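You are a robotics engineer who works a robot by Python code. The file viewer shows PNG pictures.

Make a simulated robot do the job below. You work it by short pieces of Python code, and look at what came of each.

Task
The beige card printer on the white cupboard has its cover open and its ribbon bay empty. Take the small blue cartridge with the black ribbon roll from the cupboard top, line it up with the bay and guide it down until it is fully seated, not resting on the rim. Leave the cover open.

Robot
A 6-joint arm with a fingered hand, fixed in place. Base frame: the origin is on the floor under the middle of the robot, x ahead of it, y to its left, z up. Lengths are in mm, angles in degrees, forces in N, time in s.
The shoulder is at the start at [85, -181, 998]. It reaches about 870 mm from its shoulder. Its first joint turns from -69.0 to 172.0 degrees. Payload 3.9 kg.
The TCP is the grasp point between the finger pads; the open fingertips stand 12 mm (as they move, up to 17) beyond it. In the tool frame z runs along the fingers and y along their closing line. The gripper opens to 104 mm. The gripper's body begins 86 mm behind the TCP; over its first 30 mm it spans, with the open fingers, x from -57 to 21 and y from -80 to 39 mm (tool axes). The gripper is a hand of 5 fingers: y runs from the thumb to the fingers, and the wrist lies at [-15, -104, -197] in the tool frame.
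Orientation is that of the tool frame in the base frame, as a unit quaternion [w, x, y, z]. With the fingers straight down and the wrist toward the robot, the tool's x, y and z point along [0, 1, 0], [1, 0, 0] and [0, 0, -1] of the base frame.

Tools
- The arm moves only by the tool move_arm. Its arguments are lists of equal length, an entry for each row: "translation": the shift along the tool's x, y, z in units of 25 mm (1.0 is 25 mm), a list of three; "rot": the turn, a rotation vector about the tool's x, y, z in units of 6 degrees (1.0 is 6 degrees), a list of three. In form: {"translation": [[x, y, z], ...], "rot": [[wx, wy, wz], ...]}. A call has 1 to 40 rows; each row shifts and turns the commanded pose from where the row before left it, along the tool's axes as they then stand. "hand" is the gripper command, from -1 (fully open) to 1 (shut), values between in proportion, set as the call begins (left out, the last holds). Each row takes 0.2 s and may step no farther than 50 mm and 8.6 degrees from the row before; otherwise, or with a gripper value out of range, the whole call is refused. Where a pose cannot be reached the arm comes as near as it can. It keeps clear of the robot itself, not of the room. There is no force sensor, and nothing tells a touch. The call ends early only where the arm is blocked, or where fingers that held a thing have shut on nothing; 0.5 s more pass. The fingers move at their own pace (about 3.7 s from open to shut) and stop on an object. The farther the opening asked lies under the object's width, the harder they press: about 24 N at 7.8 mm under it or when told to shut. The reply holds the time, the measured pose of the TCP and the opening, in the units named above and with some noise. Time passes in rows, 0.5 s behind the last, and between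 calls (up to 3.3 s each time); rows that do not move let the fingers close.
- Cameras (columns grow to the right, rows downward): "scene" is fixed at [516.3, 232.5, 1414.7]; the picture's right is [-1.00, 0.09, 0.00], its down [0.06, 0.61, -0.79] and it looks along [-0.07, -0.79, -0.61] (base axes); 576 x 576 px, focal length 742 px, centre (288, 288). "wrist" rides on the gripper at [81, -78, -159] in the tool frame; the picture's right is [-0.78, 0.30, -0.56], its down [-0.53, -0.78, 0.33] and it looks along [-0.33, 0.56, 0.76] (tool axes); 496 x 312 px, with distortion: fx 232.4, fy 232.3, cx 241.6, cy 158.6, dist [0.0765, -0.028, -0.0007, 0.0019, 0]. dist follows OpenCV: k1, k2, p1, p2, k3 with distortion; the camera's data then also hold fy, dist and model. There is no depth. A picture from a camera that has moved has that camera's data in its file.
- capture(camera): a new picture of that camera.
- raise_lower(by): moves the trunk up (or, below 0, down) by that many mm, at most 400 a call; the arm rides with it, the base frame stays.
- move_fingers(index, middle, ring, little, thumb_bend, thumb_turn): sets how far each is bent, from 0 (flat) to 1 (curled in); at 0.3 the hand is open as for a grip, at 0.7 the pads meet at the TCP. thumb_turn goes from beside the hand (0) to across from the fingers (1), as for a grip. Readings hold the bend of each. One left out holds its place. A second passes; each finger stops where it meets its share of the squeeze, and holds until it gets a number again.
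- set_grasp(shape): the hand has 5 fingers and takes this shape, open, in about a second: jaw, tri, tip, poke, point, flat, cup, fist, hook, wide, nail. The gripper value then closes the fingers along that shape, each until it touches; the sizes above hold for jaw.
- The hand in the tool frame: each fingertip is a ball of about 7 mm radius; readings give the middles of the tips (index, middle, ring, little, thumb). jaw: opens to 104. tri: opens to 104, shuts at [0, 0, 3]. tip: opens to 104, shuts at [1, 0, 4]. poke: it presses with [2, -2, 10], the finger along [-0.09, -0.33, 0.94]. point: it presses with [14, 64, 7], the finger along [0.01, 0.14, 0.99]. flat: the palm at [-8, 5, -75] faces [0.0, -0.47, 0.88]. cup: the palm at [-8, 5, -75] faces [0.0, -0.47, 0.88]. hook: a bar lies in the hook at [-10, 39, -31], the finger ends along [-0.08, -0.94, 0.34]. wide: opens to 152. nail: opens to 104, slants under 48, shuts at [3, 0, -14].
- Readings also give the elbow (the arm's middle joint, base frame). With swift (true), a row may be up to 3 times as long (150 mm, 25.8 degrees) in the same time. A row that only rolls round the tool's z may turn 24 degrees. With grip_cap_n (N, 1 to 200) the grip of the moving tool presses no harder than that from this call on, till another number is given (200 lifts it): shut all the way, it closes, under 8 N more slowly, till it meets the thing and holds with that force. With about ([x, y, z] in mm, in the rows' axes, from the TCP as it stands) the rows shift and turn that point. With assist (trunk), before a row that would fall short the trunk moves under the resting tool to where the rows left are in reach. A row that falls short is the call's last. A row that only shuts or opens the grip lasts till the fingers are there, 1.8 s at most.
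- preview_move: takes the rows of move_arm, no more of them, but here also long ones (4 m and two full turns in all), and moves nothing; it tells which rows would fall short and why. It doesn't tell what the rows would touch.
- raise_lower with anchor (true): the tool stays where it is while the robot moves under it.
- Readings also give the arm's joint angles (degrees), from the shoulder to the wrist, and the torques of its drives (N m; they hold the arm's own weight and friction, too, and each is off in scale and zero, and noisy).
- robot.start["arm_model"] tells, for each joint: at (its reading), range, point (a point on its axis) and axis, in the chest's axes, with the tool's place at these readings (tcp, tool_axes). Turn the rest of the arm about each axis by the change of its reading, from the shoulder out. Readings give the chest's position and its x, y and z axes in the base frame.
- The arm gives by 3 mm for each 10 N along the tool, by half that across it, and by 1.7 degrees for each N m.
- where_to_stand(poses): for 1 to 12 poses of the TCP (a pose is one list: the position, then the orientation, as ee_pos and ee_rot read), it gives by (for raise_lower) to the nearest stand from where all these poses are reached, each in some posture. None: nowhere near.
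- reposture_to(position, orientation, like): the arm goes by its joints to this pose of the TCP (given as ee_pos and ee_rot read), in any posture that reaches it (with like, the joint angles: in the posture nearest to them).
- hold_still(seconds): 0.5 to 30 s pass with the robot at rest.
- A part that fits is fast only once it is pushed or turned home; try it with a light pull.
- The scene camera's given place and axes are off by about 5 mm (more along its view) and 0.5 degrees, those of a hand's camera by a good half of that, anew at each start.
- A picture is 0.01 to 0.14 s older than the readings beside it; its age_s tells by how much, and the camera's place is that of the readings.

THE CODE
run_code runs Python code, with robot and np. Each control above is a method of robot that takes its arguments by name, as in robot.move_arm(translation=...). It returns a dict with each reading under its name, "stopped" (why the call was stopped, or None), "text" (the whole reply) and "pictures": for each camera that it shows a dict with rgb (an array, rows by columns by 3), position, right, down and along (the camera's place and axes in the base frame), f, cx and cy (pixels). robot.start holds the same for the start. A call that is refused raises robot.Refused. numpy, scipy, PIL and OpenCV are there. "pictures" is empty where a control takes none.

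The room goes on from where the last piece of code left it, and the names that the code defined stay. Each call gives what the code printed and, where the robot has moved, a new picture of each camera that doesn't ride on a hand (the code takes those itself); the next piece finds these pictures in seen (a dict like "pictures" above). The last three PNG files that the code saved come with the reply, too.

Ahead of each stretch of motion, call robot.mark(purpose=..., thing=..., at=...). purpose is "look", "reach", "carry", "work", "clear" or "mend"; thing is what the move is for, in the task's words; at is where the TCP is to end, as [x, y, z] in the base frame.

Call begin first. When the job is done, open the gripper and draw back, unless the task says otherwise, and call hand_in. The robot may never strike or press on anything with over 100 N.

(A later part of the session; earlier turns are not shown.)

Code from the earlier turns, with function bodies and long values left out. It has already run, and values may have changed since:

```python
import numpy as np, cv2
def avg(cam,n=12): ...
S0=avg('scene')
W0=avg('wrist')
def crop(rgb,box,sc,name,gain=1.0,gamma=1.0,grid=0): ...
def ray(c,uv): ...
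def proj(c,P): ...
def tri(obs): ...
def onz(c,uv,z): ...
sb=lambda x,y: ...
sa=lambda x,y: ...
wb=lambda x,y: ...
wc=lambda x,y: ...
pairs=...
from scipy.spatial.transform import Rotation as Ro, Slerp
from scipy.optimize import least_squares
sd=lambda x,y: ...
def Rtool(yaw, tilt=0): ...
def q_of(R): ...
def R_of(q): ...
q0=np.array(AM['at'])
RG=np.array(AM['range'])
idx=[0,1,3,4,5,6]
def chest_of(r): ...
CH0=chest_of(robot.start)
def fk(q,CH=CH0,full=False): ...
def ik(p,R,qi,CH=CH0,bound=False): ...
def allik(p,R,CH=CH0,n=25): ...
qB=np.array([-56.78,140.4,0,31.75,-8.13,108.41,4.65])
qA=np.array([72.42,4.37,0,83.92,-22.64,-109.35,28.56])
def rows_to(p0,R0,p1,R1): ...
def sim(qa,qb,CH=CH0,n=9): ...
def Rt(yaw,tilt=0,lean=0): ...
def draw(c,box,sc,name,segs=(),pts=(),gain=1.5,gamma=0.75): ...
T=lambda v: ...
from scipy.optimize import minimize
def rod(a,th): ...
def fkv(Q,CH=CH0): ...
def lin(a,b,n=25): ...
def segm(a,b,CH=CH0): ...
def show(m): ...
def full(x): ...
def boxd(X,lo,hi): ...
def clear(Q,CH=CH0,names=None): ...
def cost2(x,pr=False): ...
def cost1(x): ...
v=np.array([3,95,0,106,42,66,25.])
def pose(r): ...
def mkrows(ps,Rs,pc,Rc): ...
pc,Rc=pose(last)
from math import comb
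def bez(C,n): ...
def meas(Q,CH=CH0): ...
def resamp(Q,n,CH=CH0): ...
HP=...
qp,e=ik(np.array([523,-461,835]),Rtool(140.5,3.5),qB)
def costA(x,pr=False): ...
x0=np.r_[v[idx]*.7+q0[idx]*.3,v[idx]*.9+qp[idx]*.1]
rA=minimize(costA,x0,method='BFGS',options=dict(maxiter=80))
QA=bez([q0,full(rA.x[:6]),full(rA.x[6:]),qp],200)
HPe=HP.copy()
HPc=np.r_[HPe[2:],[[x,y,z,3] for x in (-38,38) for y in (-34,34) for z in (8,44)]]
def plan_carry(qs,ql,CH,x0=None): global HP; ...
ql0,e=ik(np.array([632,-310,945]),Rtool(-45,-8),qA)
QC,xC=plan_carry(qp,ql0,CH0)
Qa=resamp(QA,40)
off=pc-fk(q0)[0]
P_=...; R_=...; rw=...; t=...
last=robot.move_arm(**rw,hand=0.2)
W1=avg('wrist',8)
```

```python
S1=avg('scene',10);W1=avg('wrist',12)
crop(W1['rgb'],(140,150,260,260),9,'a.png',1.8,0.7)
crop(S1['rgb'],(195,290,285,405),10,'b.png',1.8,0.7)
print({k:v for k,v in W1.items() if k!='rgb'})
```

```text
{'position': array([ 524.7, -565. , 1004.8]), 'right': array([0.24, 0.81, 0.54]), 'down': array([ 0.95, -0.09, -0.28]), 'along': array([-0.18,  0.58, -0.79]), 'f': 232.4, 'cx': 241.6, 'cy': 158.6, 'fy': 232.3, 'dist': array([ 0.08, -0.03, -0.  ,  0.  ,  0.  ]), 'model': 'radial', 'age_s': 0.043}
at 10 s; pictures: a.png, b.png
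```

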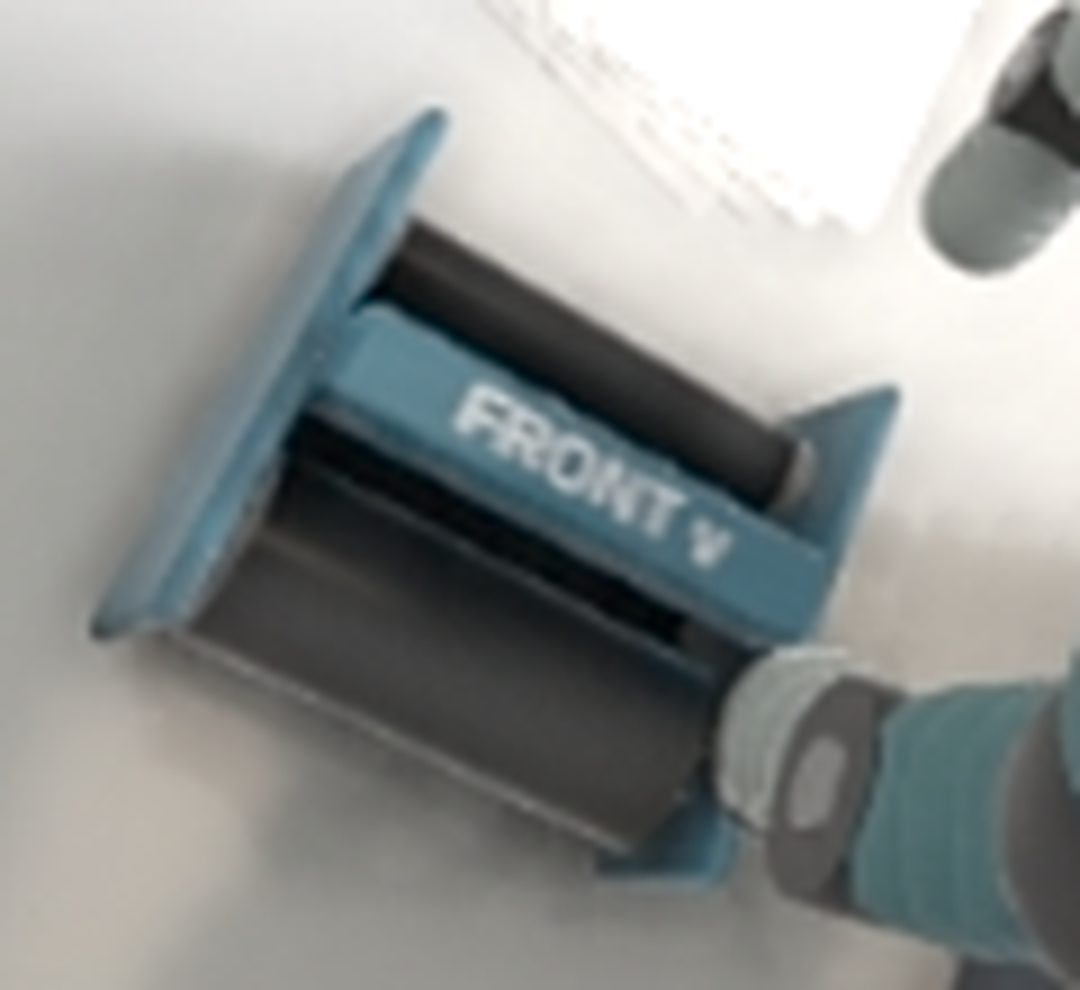

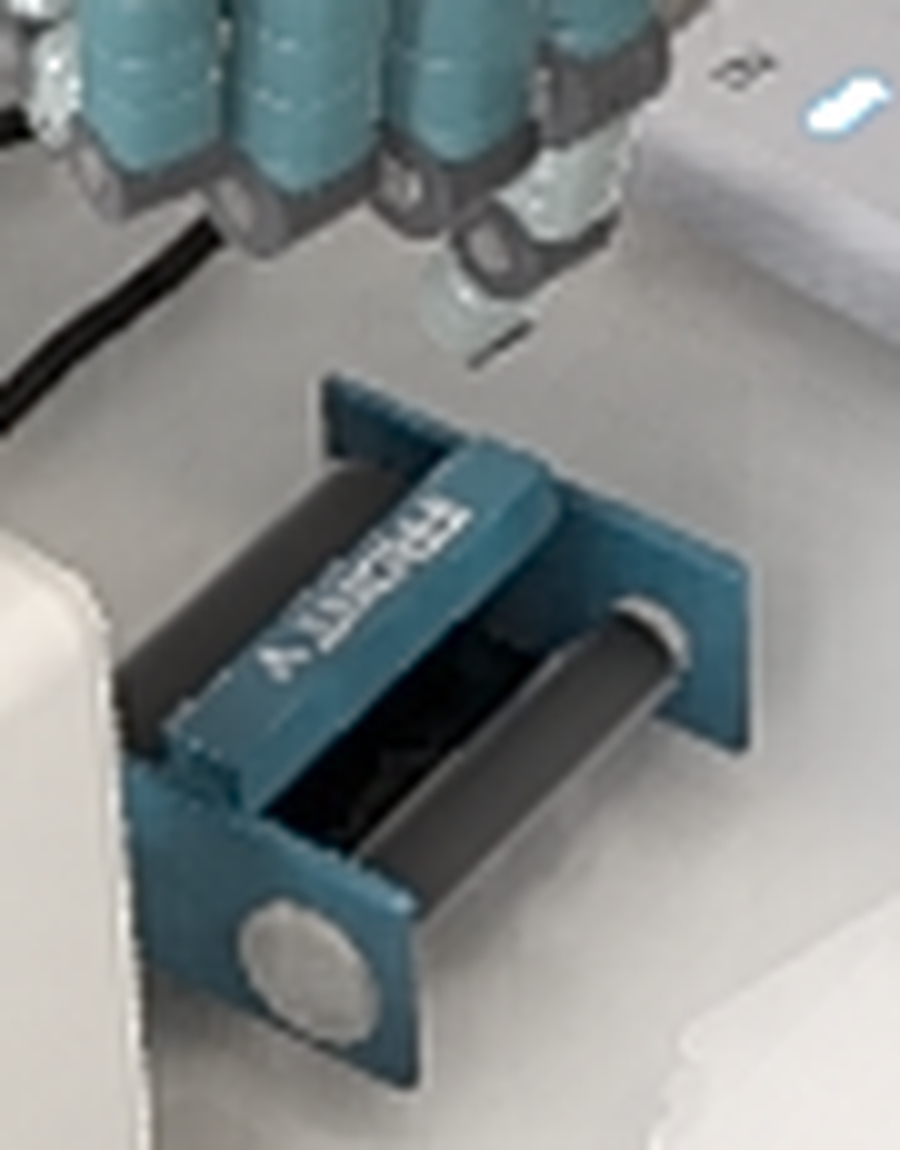

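```python
w1=lambda x,y:(140+x/9,150+y/9); s1=lambda x,y:(195+x/10,290+y/10)
def adj(c,d):
    M=np.stack([c['right'],c['down'],c['along']],1);c=dict(c);c['position']=c['position']+M@d[:3]
    M=M@Ro.from_rotvec(np.radians(d[3:])).as_matrix();c['right'],c['down'],c['along']=M.T;return c
p1,R1=pose(last);tips1=np.array(last['fingertips'])
pk=['btn','covL','covR','trayL','trayR','fwL','fwR']
X0=np.array([tri([(S0,pairs[k][0]),(W0,pairs[k][1])])[0] for k in pk])
def resid(x):
    cx,cy,zt,yaw,W,L,H,b,bl,Hb=x[:10];ds=x[10:16];dw=x[16:22];XP=x[22:].reshape(-1,3)
    R=Rtool(yaw);C=lambda a,b_,c:np.array([cx,cy,zt])+R@[a,b_,-c]
    s,a0,a1=adj(S0,ds),adj(W0,dw),adj(W1,dw);m=W-1.5
    O=[(a1,w1(438,108),C(m,L,H)),(a1,w1(92,637),C(W,-L,0)),(a1,w1(168,622),C(m,-L,H)),(a1,w1(345,178),C(W,L,0)),(a1,w1(893,386),C(-m,L,H)),(a1,w1(712,884),C(-m,-L,H)),(a1,w1(592,878),C(-W+3,-L,0)),
    (a1,w1(372,302),C(bl,b,Hb)),(a1,w1(330,385),C(bl,-b,Hb)),(a1,w1(832,556),C(-bl,b,Hb)),(a1,w1(797,640),C(-bl,-b,Hb)),
    (s,sa(362,135),C(m,-L,H)),(s,sa(820,345),C(m,L,H)),(s,sa(817,552),C(m,L,0)),(s,sa(452,718),C(-m,L,H)),(s,sa(452,922),C(-m,L,0)),
    (s,sa(182,525),C(-bl,-b,Hb)),(s,sa(265,572),C(-bl,b,Hb)),(s,sa(603,245),C(bl,b,Hb)),(s,sa(525,205),C(bl,-b,Hb)),(s,sa(268,618),C(-bl,b,H)),
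    (a0,wb(765,608),C(m,-L,H)),(a0,wb(388,778),C(m,L,0)),(a0,wb(297,325),C(-m,L,H)),(a0,wb(222,400),C(-m,L,0)),(a0,wb(590,240),C(-m,-L,H)),
    (a1,w1(982,212),p1+R1@tips1[0])]
    e=[(proj(c,P)[0]-uv)/0.6 for c,uv,P in O]
    e+=[(proj(s,p1+R1@tips1[0])[0]-s1(470,315))/1.5]
    for k,P in zip(pk,XP): e+=[(proj(s,P)[0]-pairs[k][0])/0.8,(proj(a0,P)[0]-pairs[k][1])/0.8]
    return np.r_[np.ravel(e),ds/[4,4,7,.4,.4,.4],dw/[2.5,2.5,4,.3,.3,.3]]
fit=least_squares(resid,np.r_[523,-462,737,140.5,37,34,35,7,35,44,np.zeros(12),X0.ravel()])
print(fit.x[:10],fit.x[10:16],fit.x[16:22],dict(zip(pk,fit.x[22:].reshape(-1,3))));print(fit.fun.round(1));print(np.sqrt(np.diag(np.linalg.inv(fit.jac.T@fit.jac)))[:10])
cx,cy,zt,yaw,W,L,H,b,bl,Hb=fit.x[:10];ds=fit.x[10:16];dw=fit.x[16:22]
def boxsegs(F,lo,hi,col):
    import itertools
    V=list(itertools.product(*zip(lo,hi)))
    return [(F(*a),F(*b_),col) for a,b_ in itertools.combinations(V,2) if sum(i!=j for i,j in zip(a,b_))==1]
def cartsegs(C):
    sg_=boxsegs(C,(W-3,-L,0),(W,L,H),(255,255,0))+boxsegs(C,(-W,-L,0),(-W+3,L,H),(255,255,0))+boxsegs(C,(-bl,-b,H),(bl,b,Hb),(255,0,0))
    th=np.linspace(0,2*np.pi,25)
    for X in (-31,31):
        for yc,rr in ((-19,13),(19,7)):
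            sg_+=[(C(X,yc+rr*np.cos(a),17+rr*np.sin(a)),C(X,yc+rr*np.cos(c),17+rr*np.sin(c)),(0,255,0)) for a,c in zip(th,th[1:])]
    return sg_
C=lambda a,b_,c:np.array([cx,cy,zt])+Rtool(yaw)@[a,b_,-c]
draw(adj(W1,dw),(140,150,260,260),9,'a.png',cartsegs(C),[p1+R1@t for t in tips1],1.8,0.7)
draw(adj(S1,ds),(195,290,285,405),10,'b.png',cartsegs(C),[p1+R1@t for t in tips1],1.8,0.7)
```

```text
[ 517.24 -461.57  732.87  141.26   37.4    33.24   32.02    5.71   32.93
   37.88] [ 1.05  2.17  7.31 -0.36  0.31 -0.09] [-4.94  0.77 -2.52 -0.18 -0.1   0.11] {'btn': array([ 585.75, -364.42,  874.24]), 'covL': array([ 719.07, -335.83,  974.  ]), 'covR': array([ 657.67, -395.02,  973.67]), 'trayL': array([ 572.4 , -190.86,  738.57]), 'trayR': array([ 515.09, -248.19,  736.75]), 'fwL': array([ 645.3 , -259.62,  865.23]), 'fwR': array([ 582.42, -322.52,  864.17])}
[ 0.3  0.7 -1.3 -0.4 -0.3 -0.7  0.1 -1.5  0.5 -0.2  0.4 -0.7  0.  -1.3
  0.6  0.7 -0.2  1.6 -0.2  0.6  0.5  1.  -0.7  1.1 -0.5  0.9  0.4 -0.2
 -0.5  0.4  1.1  0.1 -0.   0.8 -0.3 -0.3  0.6 -0.8  0.4 -0.1 -0.3 -1.6
  0.2 -0.4 -0.  -0.1  0.4  1.1 -0.6  0.2  0.7  0.1 -0.9 -0.4  0.6 -0.4
  0.1  0.1  0.2 -0.1  0.2  0.3  0.9 -0.3 -0.  -0.1 -0.2  0.1 -0.2 -0.2
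 -0.7  0.3 -0.2 -0.1 -0.4  0.2  0.1  0.1  0.3 -0.1 -0.1 -0.1 -0.4  0.1
  0.3  0.5  1.  -0.9  0.8 -0.2 -2.   0.3 -0.6 -0.6 -0.3  0.4]
[0.52 0.73 1.67 0.31 0.36 0.35 0.77 0.25 0.37 0.79]
at 10 s; pictures: a.png, b.png
```

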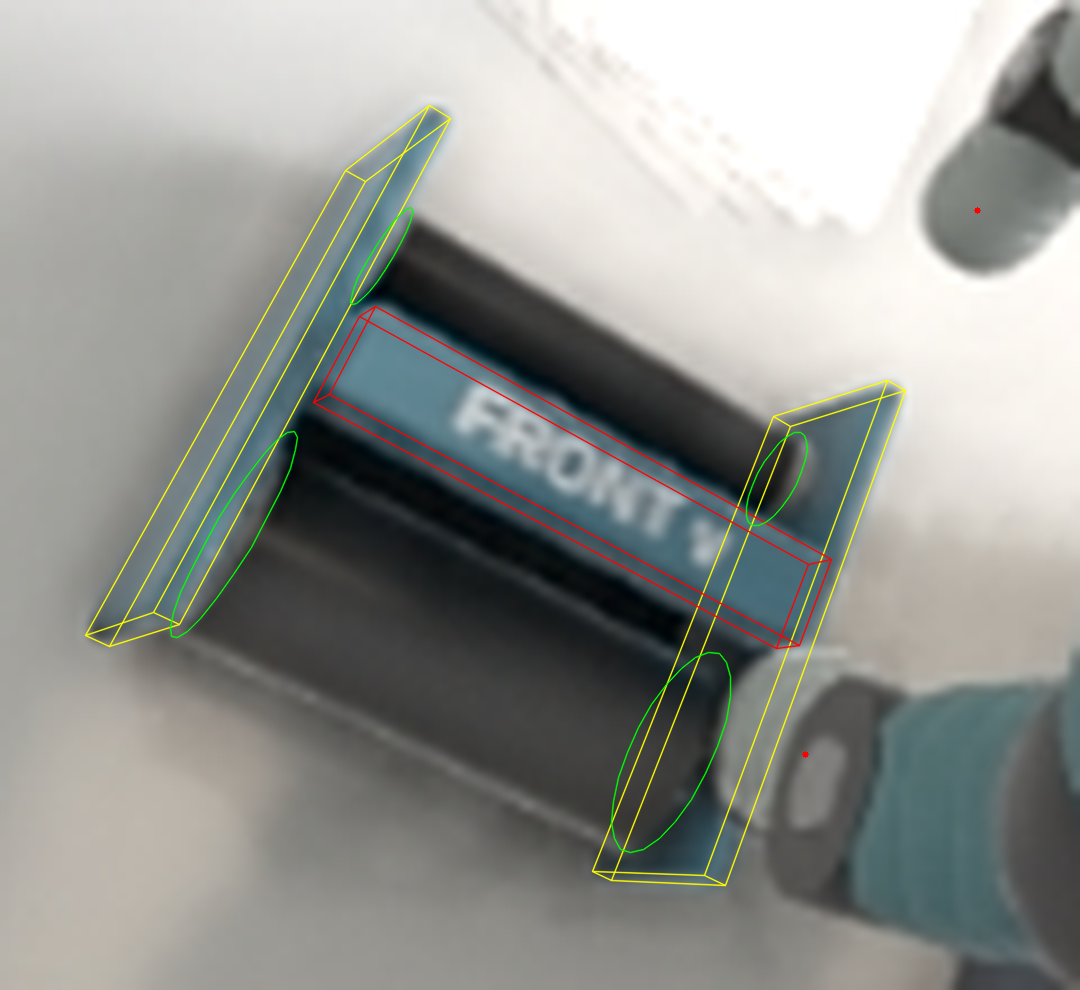

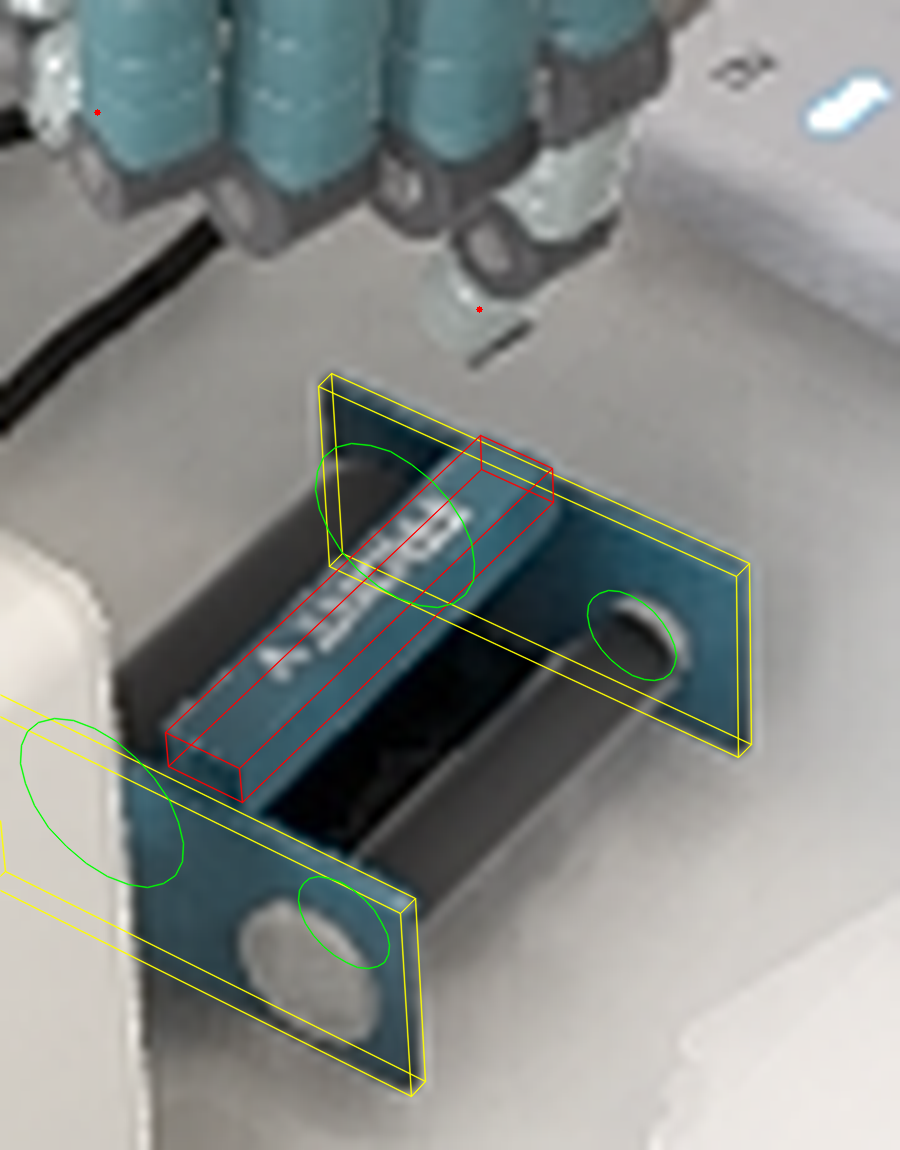

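```python
crop(S0['rgb'],(250,262,405,370),7,'a.png',1.5,0.8)
crop(W0['rgb'],(195,185,275,260),13,'b.png',1.3,0.8)
crop(W1['rgb'],(0,10,185,205),5,'c.png',1.2,0.8)
```

```text
at 10 s; pictures: a.png, b.png, c.png
```

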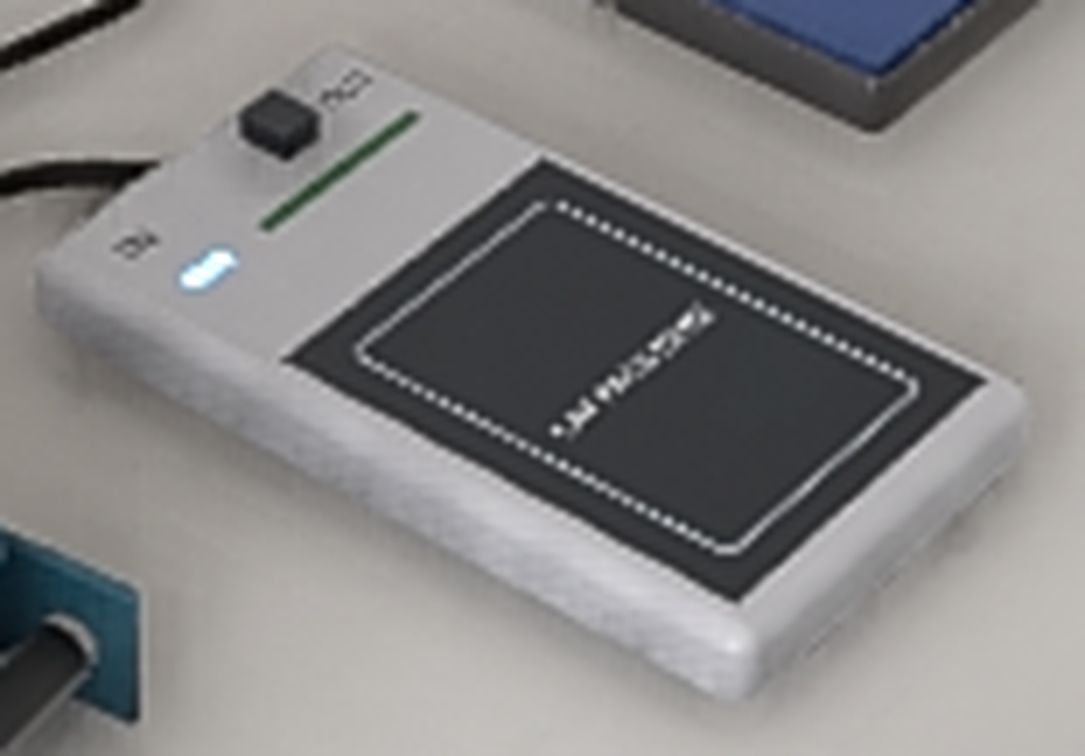

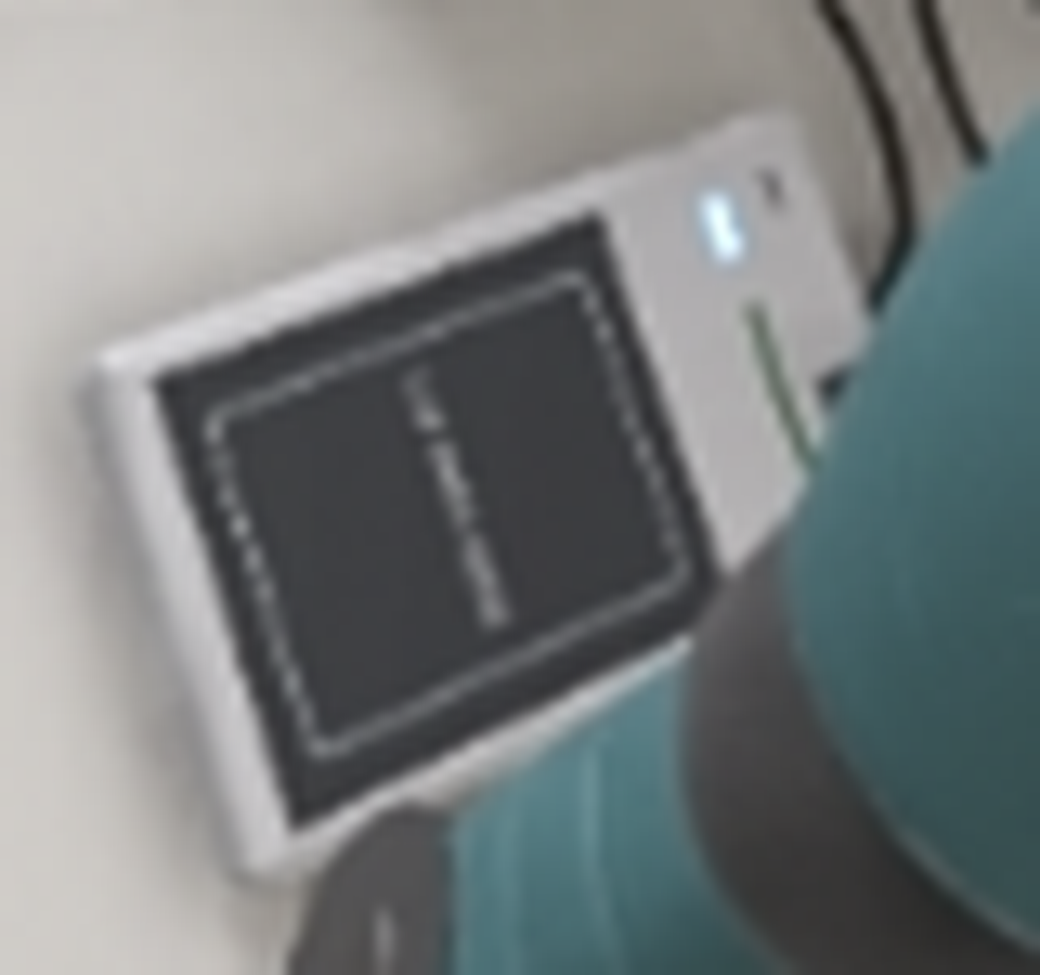

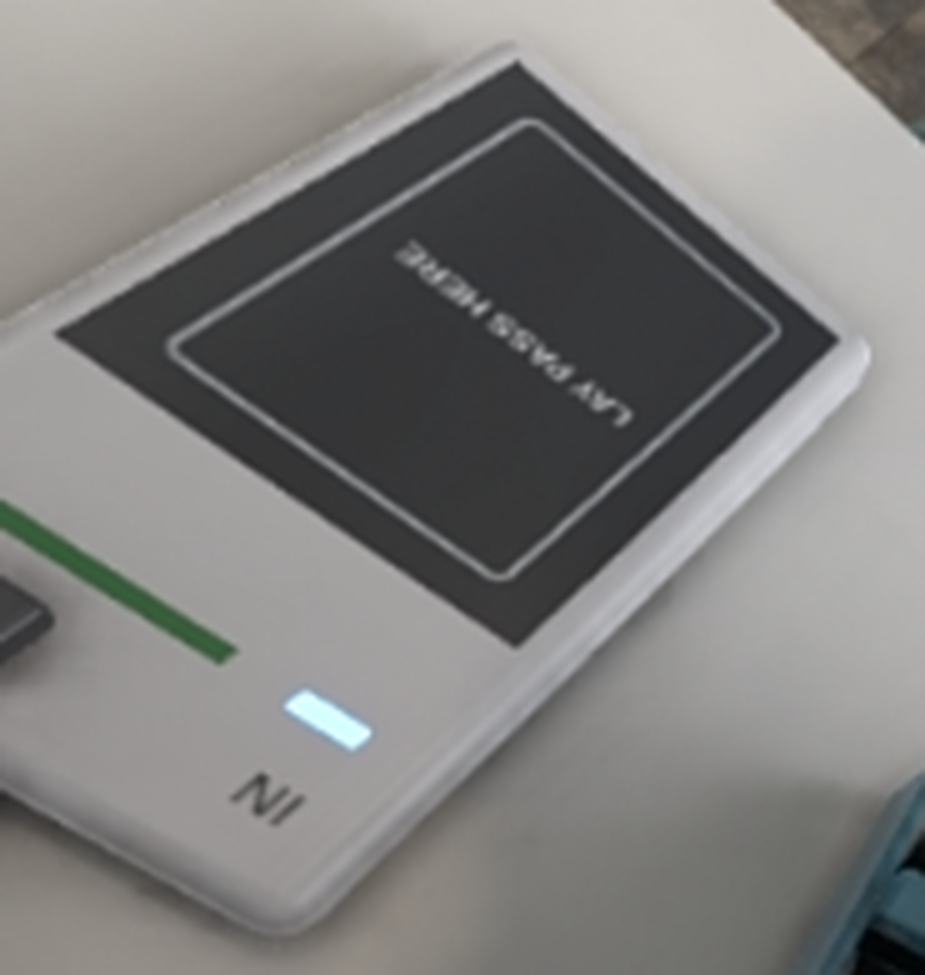

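```python
ra=lambda x,y:(250+x/7,262+y/7); rb=lambda x,y:(195+x/13,185+y/13); rc=lambda x,y:(x/5,10+y/5)
CAM={'S':S0,'W0':W0,'W1':W1}
TIE={k:[('S',pairs[k][0],0.9),('W0',pairs[k][1],0.9)] for k in pk}
TIE['btn']=[('S',sd(875,146),.4),('W0',wc(657,568),.4)]
TIE.update({'r1':[('S',ra(279,360),.35),('W0',rb(603,207),.35),('W1',rc(516,649),.35)],
'r2':[('S',ra(738,606),.35),('W0',rb(148,380),.35),('W1',rc(841,340),.35)],
'r3':[('S',ra(992,379),.35),('W0',rb(290,836),.35),('W1',rc(517,61),.35)],
'r4':[('S',ra(543,156),.35),('W1',rc(53,333),.35)],
'led':[('S',ra(208,270),.3),('W0',rb(721,228),.3),('W1',rc(328,719),.3)],
'grn':[('S',ra(263,227),.4),('W0',rb(755,303),.5),('W1',rc(229,658),.35)]})
CO=[('W1',w1(438,108),'m,L,H'),('W1',w1(90,637),'W,-L,0'),('W1',w1(168,622),'m,-L,H'),('W1',w1(345,174),'W,L,0'),('W1',w1(893,386),'-m,L,H'),('W1',w1(712,884),'-m,-L,H'),('W1',w1(592,876),'-W+3,-L,0'),
('W1',w1(372,302),'bl,b,Hb'),('W1',w1(330,385),'bl,-b,Hb'),('W1',w1(832,556),'-bl,b,Hb'),('W1',w1(797,640),'-bl,-b,Hb'),
('S',sa(362,135),'m,-L,H'),('S',sa(820,345),'m,L,H'),('S',sa(817,552),'m,L,0'),('S',sa(452,718),'-m,L,H'),('S',sa(452,922),'-m,L,0'),
('S',sa(182,525),'-bl,-b,Hb'),('S',sa(265,572),'-bl,b,Hb'),('S',sa(603,242),'bl,b,Hb'),('S',sa(525,203),'bl,-b,Hb'),
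('W0',wb(765,608),'m,-L,H'),('W0',wb(388,778),'m,L,0'),('W0',wb(297,325),'-m,L,H'),('W0',wb(222,400),'-m,L,0'),('W0',wb(590,240),'-m,-L,H')]
CO=[(a,np.array(u),compile(s,'','eval')) for a,u,s in CO]
def BA(tipw=1,level=[('r1','r2','r3','r4'),('covL','covR'),('fwL','fwR'),('trayL','trayR')]):
    ks=list(TIE);wk=[k for k in CAM if k!='S']
    X0=np.array([tri([(CAM[c],u) for c,u,_ in TIE[k]])[0] for k in ks])
    def cams(x):
        cs={'S':adj(S0,x[10:16])}
        for i,k in enumerate(wk):
            c=adj(CAM[k],x[16:22]+x[22+6*i:28+6*i]);c['cx']+=.5;c['cy']+=.5;cs[k]=c
        return cs
    n=22+6*len(wk)
    def rs(x):
        cx,cy,zt,yaw,W,L,H,b,bl,Hb=x[:10];cs=cams(x);XP=dict(zip(ks,x[n:].reshape(-1,3)));R=Rtool(yaw)*[1,1,-1]
        env=dict(W=W,L=L,H=H,b=b,bl=bl,Hb=Hb,m=W-1.5)
        e=[(proj(cs[c],np.array([cx,cy,zt])+R@eval(s,env))[0]-u)/0.6 for c,u,s in CO]
        e+=[(proj(cs[c],XP[k])[0]-u)/sg for k in ks for c,u,sg in TIE[k]]
        e+=[tipw*(proj(cs['W1'],p1+R1@tips1[0])[0]-w1(982,212))/0.8,tipw*(proj(cs['S'],p1+R1@tips1[0])[0]-s1(470,315))/1.5]
        lv=[(XP[k][2]-XP[g[0]][2])/0.3 for g in level for k in g[1:]]
        return np.r_[np.ravel(e),lv,x[10:16]/[4,4,7,.4,.4,.4],x[16:22]/[2.5,2.5,4,.3,.3,.3],x[22:n]/np.tile([.3,.3,.3,.05,.05,.05],len(wk))]
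    f=least_squares(rs,np.r_[523,-462,737,140.5,37,34,35,7,35,44,np.zeros(n-10),X0.ravel()])
    print('cart',f.x[:10],'\n ds',f.x[10:16],'dw',f.x[16:22],'rms',np.sqrt(np.mean(f.fun**2)),'sd',np.sqrt(np.diag(np.linalg.inv(f.jac.T@f.jac)))[:4])
    return f.x,cams(f.x),dict(zip(ks,f.x[n:].reshape(-1,3)))
_=BA(0);xb,CS,XP=BA(1);print(XP)
print([np.array(robot.capture(camera='wrist')['pictures']['wrist']['position']) for i in range(3)])
```

```text
cart [ 518.21 -460.24  735.26  141.35   37.5    33.4    32.38    5.65   32.95
   38.04] 
 ds [ 0.38  0.42  3.74 -0.41  0.3  -0.11] dw [-0.91  2.04 -5.07  0.01 -0.24  0.05] rms 0.42661618605953067 sd [0.87 0.9  3.17 0.31]
cart [ 517.41 -461.29  732.3   141.2    37.53   33.44   32.36    5.65   32.98
   38.03] 
 ds [ 0.79  1.78  6.28 -0.43  0.34  0.02] dw [-4.05  1.37 -3.37 -0.21 -0.08  0.11] rms 0.479308137843216 sd [0.58 0.73 1.46 0.31]
{'btn': array([ 585.85, -364.16,  873.89]), 'covL': array([ 719.35, -335.89,  973.94]), 'covR': array([ 657.63, -394.64,  973.93]), 'trayL': array([ 573.14, -190.96,  736.83]), 'trayR': array([ 515.46, -247.33,  736.82]), 'fwL': array([ 645.88, -259.8 ,  864.42]), 'fwR': array([ 582.56, -321.87,  864.4 ]), 'r1': array([ 434.42, -544.73,  753.22]), 'r2': array([ 357.09, -466.7 ,  753.17]), 'r3': array([ 296.9 , -526.09,  753.13]), 'r4': array([ 374.09, -604.14,  753.27]), 'led': array([ 445.91, -574.19,  752.88]), 'grn': array([ 433.93, -586.32,  753.42])}
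[array([ 524.7, -565. , 1004.8]), array([ 524.7, -565. , 1004.8]), array([ 524.7, -565. , 1004.8])]
at 10 s; pictures: none, as the robot has not moved
```

```python
def line(pc,Rc,p,R,n):
    s=np.arange(1,n+1)/n;s=0.5*s+0.5*(3*s**2-2*s**3)
    return [pc+(np.array(p)-pc)*a for a in s],list(Slerp([0,1],Ro.from_matrix([Rc,R]))(s).as_matrix())
def go(p,R,n,frm=None,**kw):
    global last
    pc,Rc=frm if frm is not None else pose(last)
    rw=mkrows(*line(pc,Rc,p,R,n),pc,Rc);t=robot.preview_move(**rw)['text']
    assert t.startswith('every'),t
    last=robot.move_arm(**rw,**kw);print(last['text']);return last
pr=robot.preview_move(translation=[[0,0,0]],rot=[[0,0,0]]);print(pr['text']);print([p1+R1@t for t in tips1])
robot.mark(purpose='reach',thing='blue ribbon cartridge',at=[517.5,-461,772])
go([517.5,-461.1,788],Rtool(141.2,1.5),6)
S2=avg('scene',10);W2=avg('wrist',12);p2,R2=pose(last);tips2=np.array(last['fingertips'])
cx,cy,zt,yaw,W,L,H,b,bl,Hb=xb[:10];ds=xb[10:16];dw=xb[16:22]
def wadj(c): c=adj(c,dw);c['cx']+=.5;c['cy']+=.5;return c
draw(wadj(W2),(160,140,290,270),8,'a.png',cartsegs(C)[:36],[p2+R2@t for t in tips2],1.8,0.7)
draw(adj(S2,ds),(195,300,285,405),10,'b.png',cartsegs(C)[:36],[p2+R2@t for t in tips2],1.8,0.7)
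crop(W2['rgb'],(0,0,200,200),5,'c.png',1.2,0.8)
```

```text
every row is in reach
fingertips at the last pose, as now bent (base frame): [[502.0, -443.0, 833.0], [530.0, -454.0, 886.0], [542.0, -443.0, 894.0], [550.0, -434.0, 901.0], [545.0, -479.0, 838.0]]
[array([ 501.39, -443.02,  833.1 ]), array([ 529.56, -455.29,  886.77]), array([ 542.19, -444.45,  894.56]), array([ 549.51, -435.72,  901.39]), array([ 546.04, -478.84,  837.54])]
time: 11.8
ee_pos: [518.3, -461.0, 787.6]
ee_rot: [0.004, -0.431, 0.902, -0.015]
grip_width: 40.8
shape: tip
bend: [0.53, 0.93, 0.95, 0.96, 0.54, 1.0]
fingertips: [[0.1, 28.5, 4.1], [-8.4, -4.2, -47.7], [-24.8, -7.5, -55.3], [-36.2, -8.0, -62.1], [-0.7, -28.9, 3.1]]
joint angles: [-48.0, 139.0, 0.0, 43.1, -13.5, 102.2, 7.5]
joint torques: [16.6, 6.13, -0.28, -5.91, 0.92, 0.69, -0.08]
elbow: [323.6, -398.5, 1080.2]
joints allow a turn about the tool's z of: [120.0, -50.0]
trunk travel left (down, up): [-123.0, 334.0]
chest position: [50.8, -3.0, 1008.9]
chest axes: [[0.9572, 0.0011, -0.2895], [0.0, 1.0, 0.0039], [0.2895, -0.0037, 0.9572]]
at 12 s; pictures: scene, a.png, b.png, c.png
```

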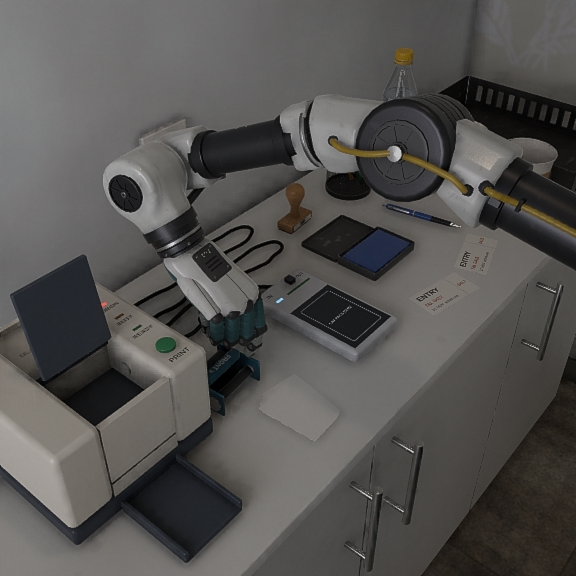

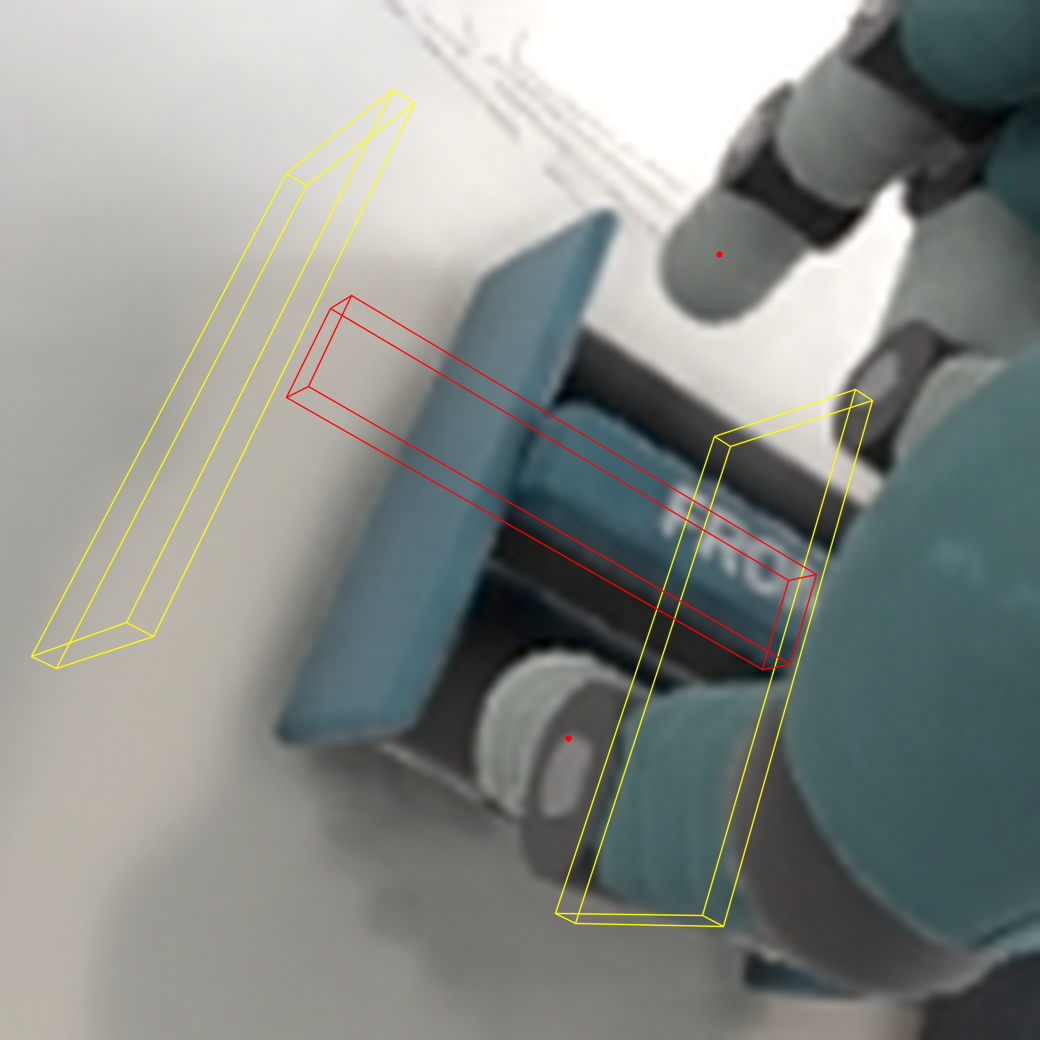

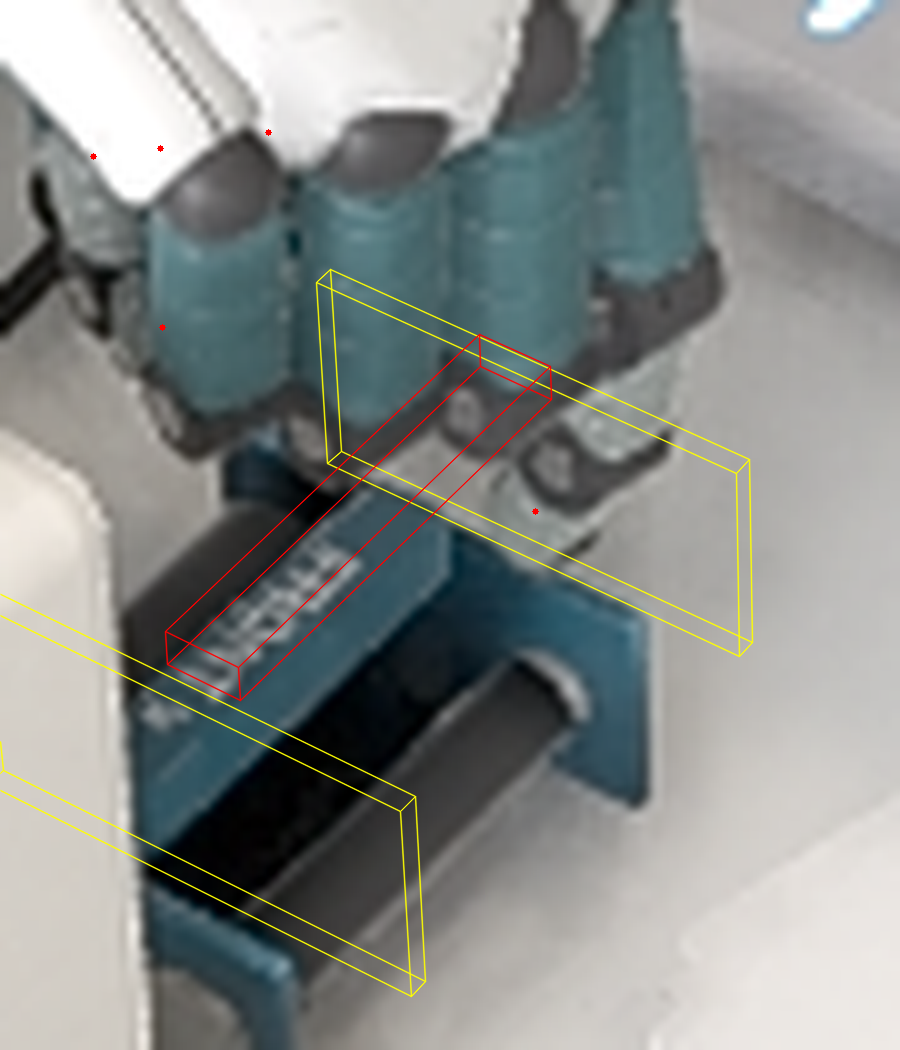

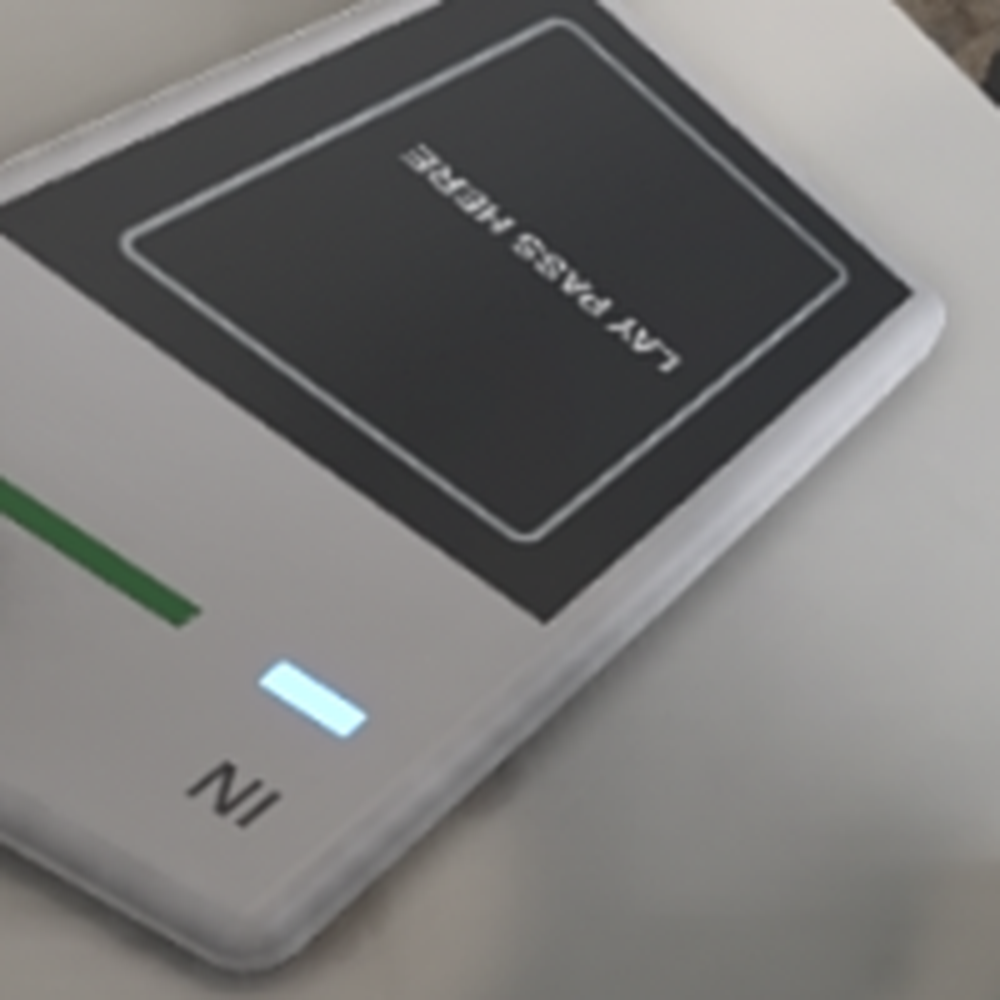

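```python
CAM['W2']=W2
for k,u in {'r1':(545,626),'r2':(913,292),'led':(313,699),'grn':(191,620)}.items(): TIE[k].append(('W2',(u[0]/5,u[1]/5),.3))
_=BA(0);xb,CS,XP=BA(1)
cx,cy,zt,yaw,W,L,H,b,bl,Hb=xb[:10];ds=xb[10:16];dw=xb[16:22];m=W-1.5
w2=lambda x,y:(160+x/8,140+y/8); s2=lambda x,y:(195+x/10,300+y/10)
O2=[('W2',w2(610,208),(m,L,H)),('W2',w2(273,740),(W,-L,0)),('W2',w2(408,726),(m,-L,H)),('W2',w2(482,278),(W,L,0)),('W2',w2(570,398),(bl,b,Hb)),('W2',w2(527,487),(bl,-b,Hb)),('W2',w2(743,986),(-W+3,-L,0)),
('S',s2(645,617),(m,L,H)),('S',s2(643,810),(m,L,0)),('S',s2(288,965),(-m,L,H))]
f=least_squares(lambda x:np.ravel([proj(CS[c],x[:3]+(Rtool(x[3])*[1,1,-1])@P)[0]-u for c,u,P in O2]),[535,-440,733,141]);print(f.x,f.fun)
cx,cy,zt2,yaw=f.x
S3=avg('scene',8);W3=avg('wrist',8)
draw(wadj(W3),(160,140,290,270),8,'a.png',cartsegs(C)[:36],[p2+R2@t for t in tips2],1.8,0.7)
draw(adj(S3,ds),(195,310,285,425),9,'b.png',cartsegs(C)[:36],[],1.8,0.7)
st=lambda P:np.array([(P[0]-P[1])/2**.5,(P[0]+P[1])/2**.5,P[2]])
print('cart',st(f.x),'printer base',st(onz(CS['S'],sb(851,775),zt)),st(onz(CS['W0'],wc(440,806),zt)),st(onz(CS['W0'],wc(830,757),zt)),'top',st(onz(CS['S'],sb(600,305),869)),st(onz(CS['S'],sb(780,408),869)))
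```

```text
cart [ 518.82 -460.39  731.84  141.45   37.8    33.68   32.57    5.69   33.24
   38.3 ] 
 ds [ 0.08  2.4   0.91 -0.4   0.3  -0.18] dw [-2.1   1.59 -5.14 -0.12 -0.25 -0.06] rms 0.5172196243672953 sd [0.84 0.89 3.03 0.31]
cart [ 517.83 -461.4   731.25  141.3    37.79   33.67   32.51    5.68   33.23
   38.24] 
 ds [ 0.61  2.56  3.13 -0.4   0.34 -0.03] dw [-4.08  0.15 -4.92 -0.34 -0.09 -0.01] rms 0.5547893969796005 sd [0.57 0.72 1.44 0.3 ]
[ 532.69 -435.67  730.63  140.81] [-0.07  0.22 -0.49 -0.18 -1.2  -0.18 -0.4  -0.94  0.77  0.88  1.83  0.71
 -0.52 -0.74 -0.35  0.1   0.36 -0.8  -0.    0.58]
cart [684.74  68.6  730.63] printer base [638.99 131.72 731.25] [643.87 134.06 731.25] [858.07 133.99 731.25] top [723.82 133.6  869.  ] [654.34 131.74 869.  ]
at 12 s; pictures: a.png, b.png
```

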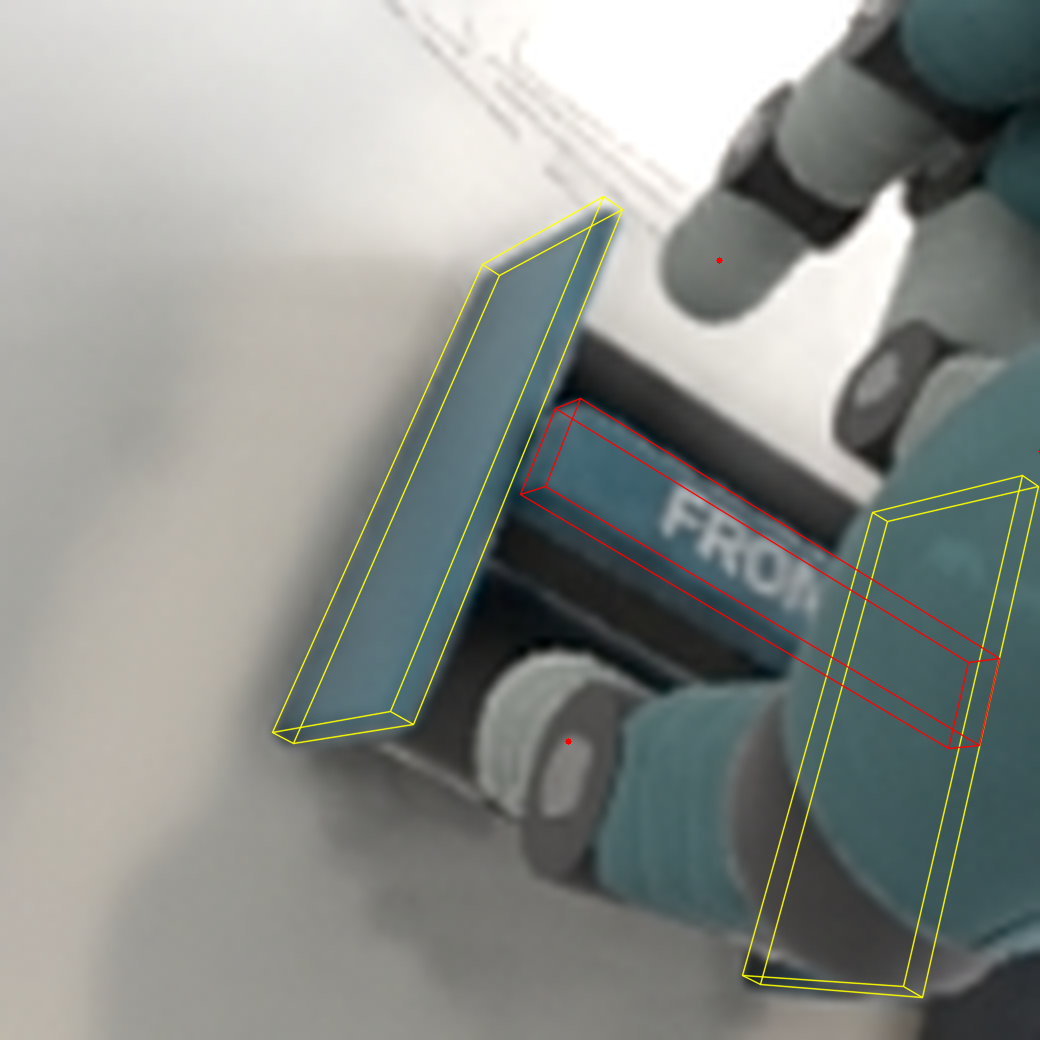

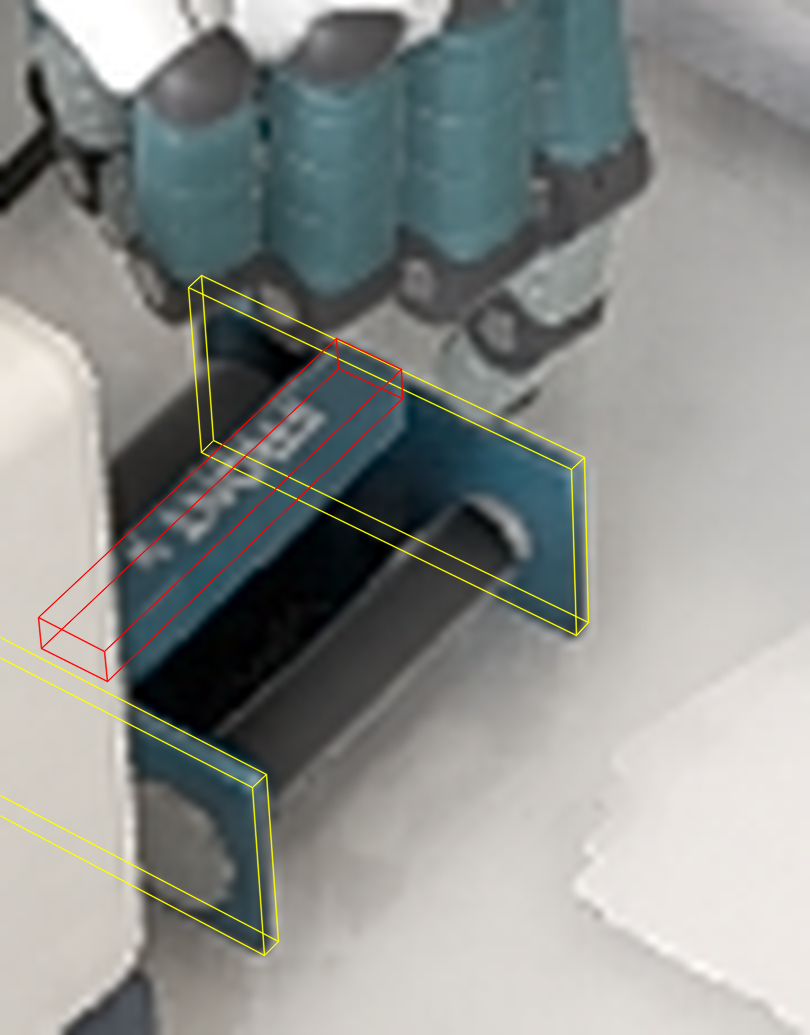

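```python
Rg=Rt(140.8,1.5,-8)
tipc=np.array([0,0,3.7]); pg=np.array([532.7,-435.7,766.0])-Rg@tipc
print(pg,ik(pg,Rg,last['joint angles'],chest_of(last)))
robot.mark(purpose='reach',thing='blue ribbon cartridge',at=pg.round(1).tolist())
go(pg,Rg,7)
S4=avg('scene',8);W4=avg('wrist',8);p4,R4=pose(last);tips4=np.array(last['fingertips'])
draw(wadj(W4),(150,130,300,270),7,'a.png',cartsegs(C)[:36],[p4+R4@t for t in tips4],1.8,0.7)
draw(adj(S4,ds),(170,290,285,425),8,'b.png',cartsegs(C)[:36],[p4+R4@t for t in tips4],1.8,0.7)
```

```text
[ 532.3  -436.04  769.66] (array([-50.11, 138.27,   0.  ,  44.98,  -5.97,  98.36,   3.17]), np.float64(6.042386921610016e-13))
time: 13.4
ee_pos: [531.9, -435.7, 771.0]
ee_rot: [0.071, -0.43, 0.9, 0.019]
grip_width: 40.8
shape: tip
bend: [0.53, 0.93, 0.95, 0.96, 0.54, 1.0]
fingertips: [[0.1, 28.5, 4.1], [-8.4, -4.2, -47.7], [-24.8, -7.5, -55.3], [-36.2, -8.0, -62.1], [-0.7, -28.9, 3.1]]
joint angles: [-48.6, 138.3, 0.0, 46.7, -6.7, 97.8, 3.7]
joint torques: [16.12, 5.47, 0.0, -6.0, 0.96, 0.67, -0.06]
elbow: [322.8, -399.7, 1071.3]
joints allow a turn about the tool's z of: [110.0, -70.0]
trunk travel left (down, up): [-123.0, 334.0]
chest position: [50.7, -2.9, 1008.9]
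chest axes: [[0.9572, 0.0011, -0.2894], [0.0, 1.0, 0.0037], [0.2894, -0.0036, 0.9572]]
at 13 s; pictures: scene, a.png, b.png
```

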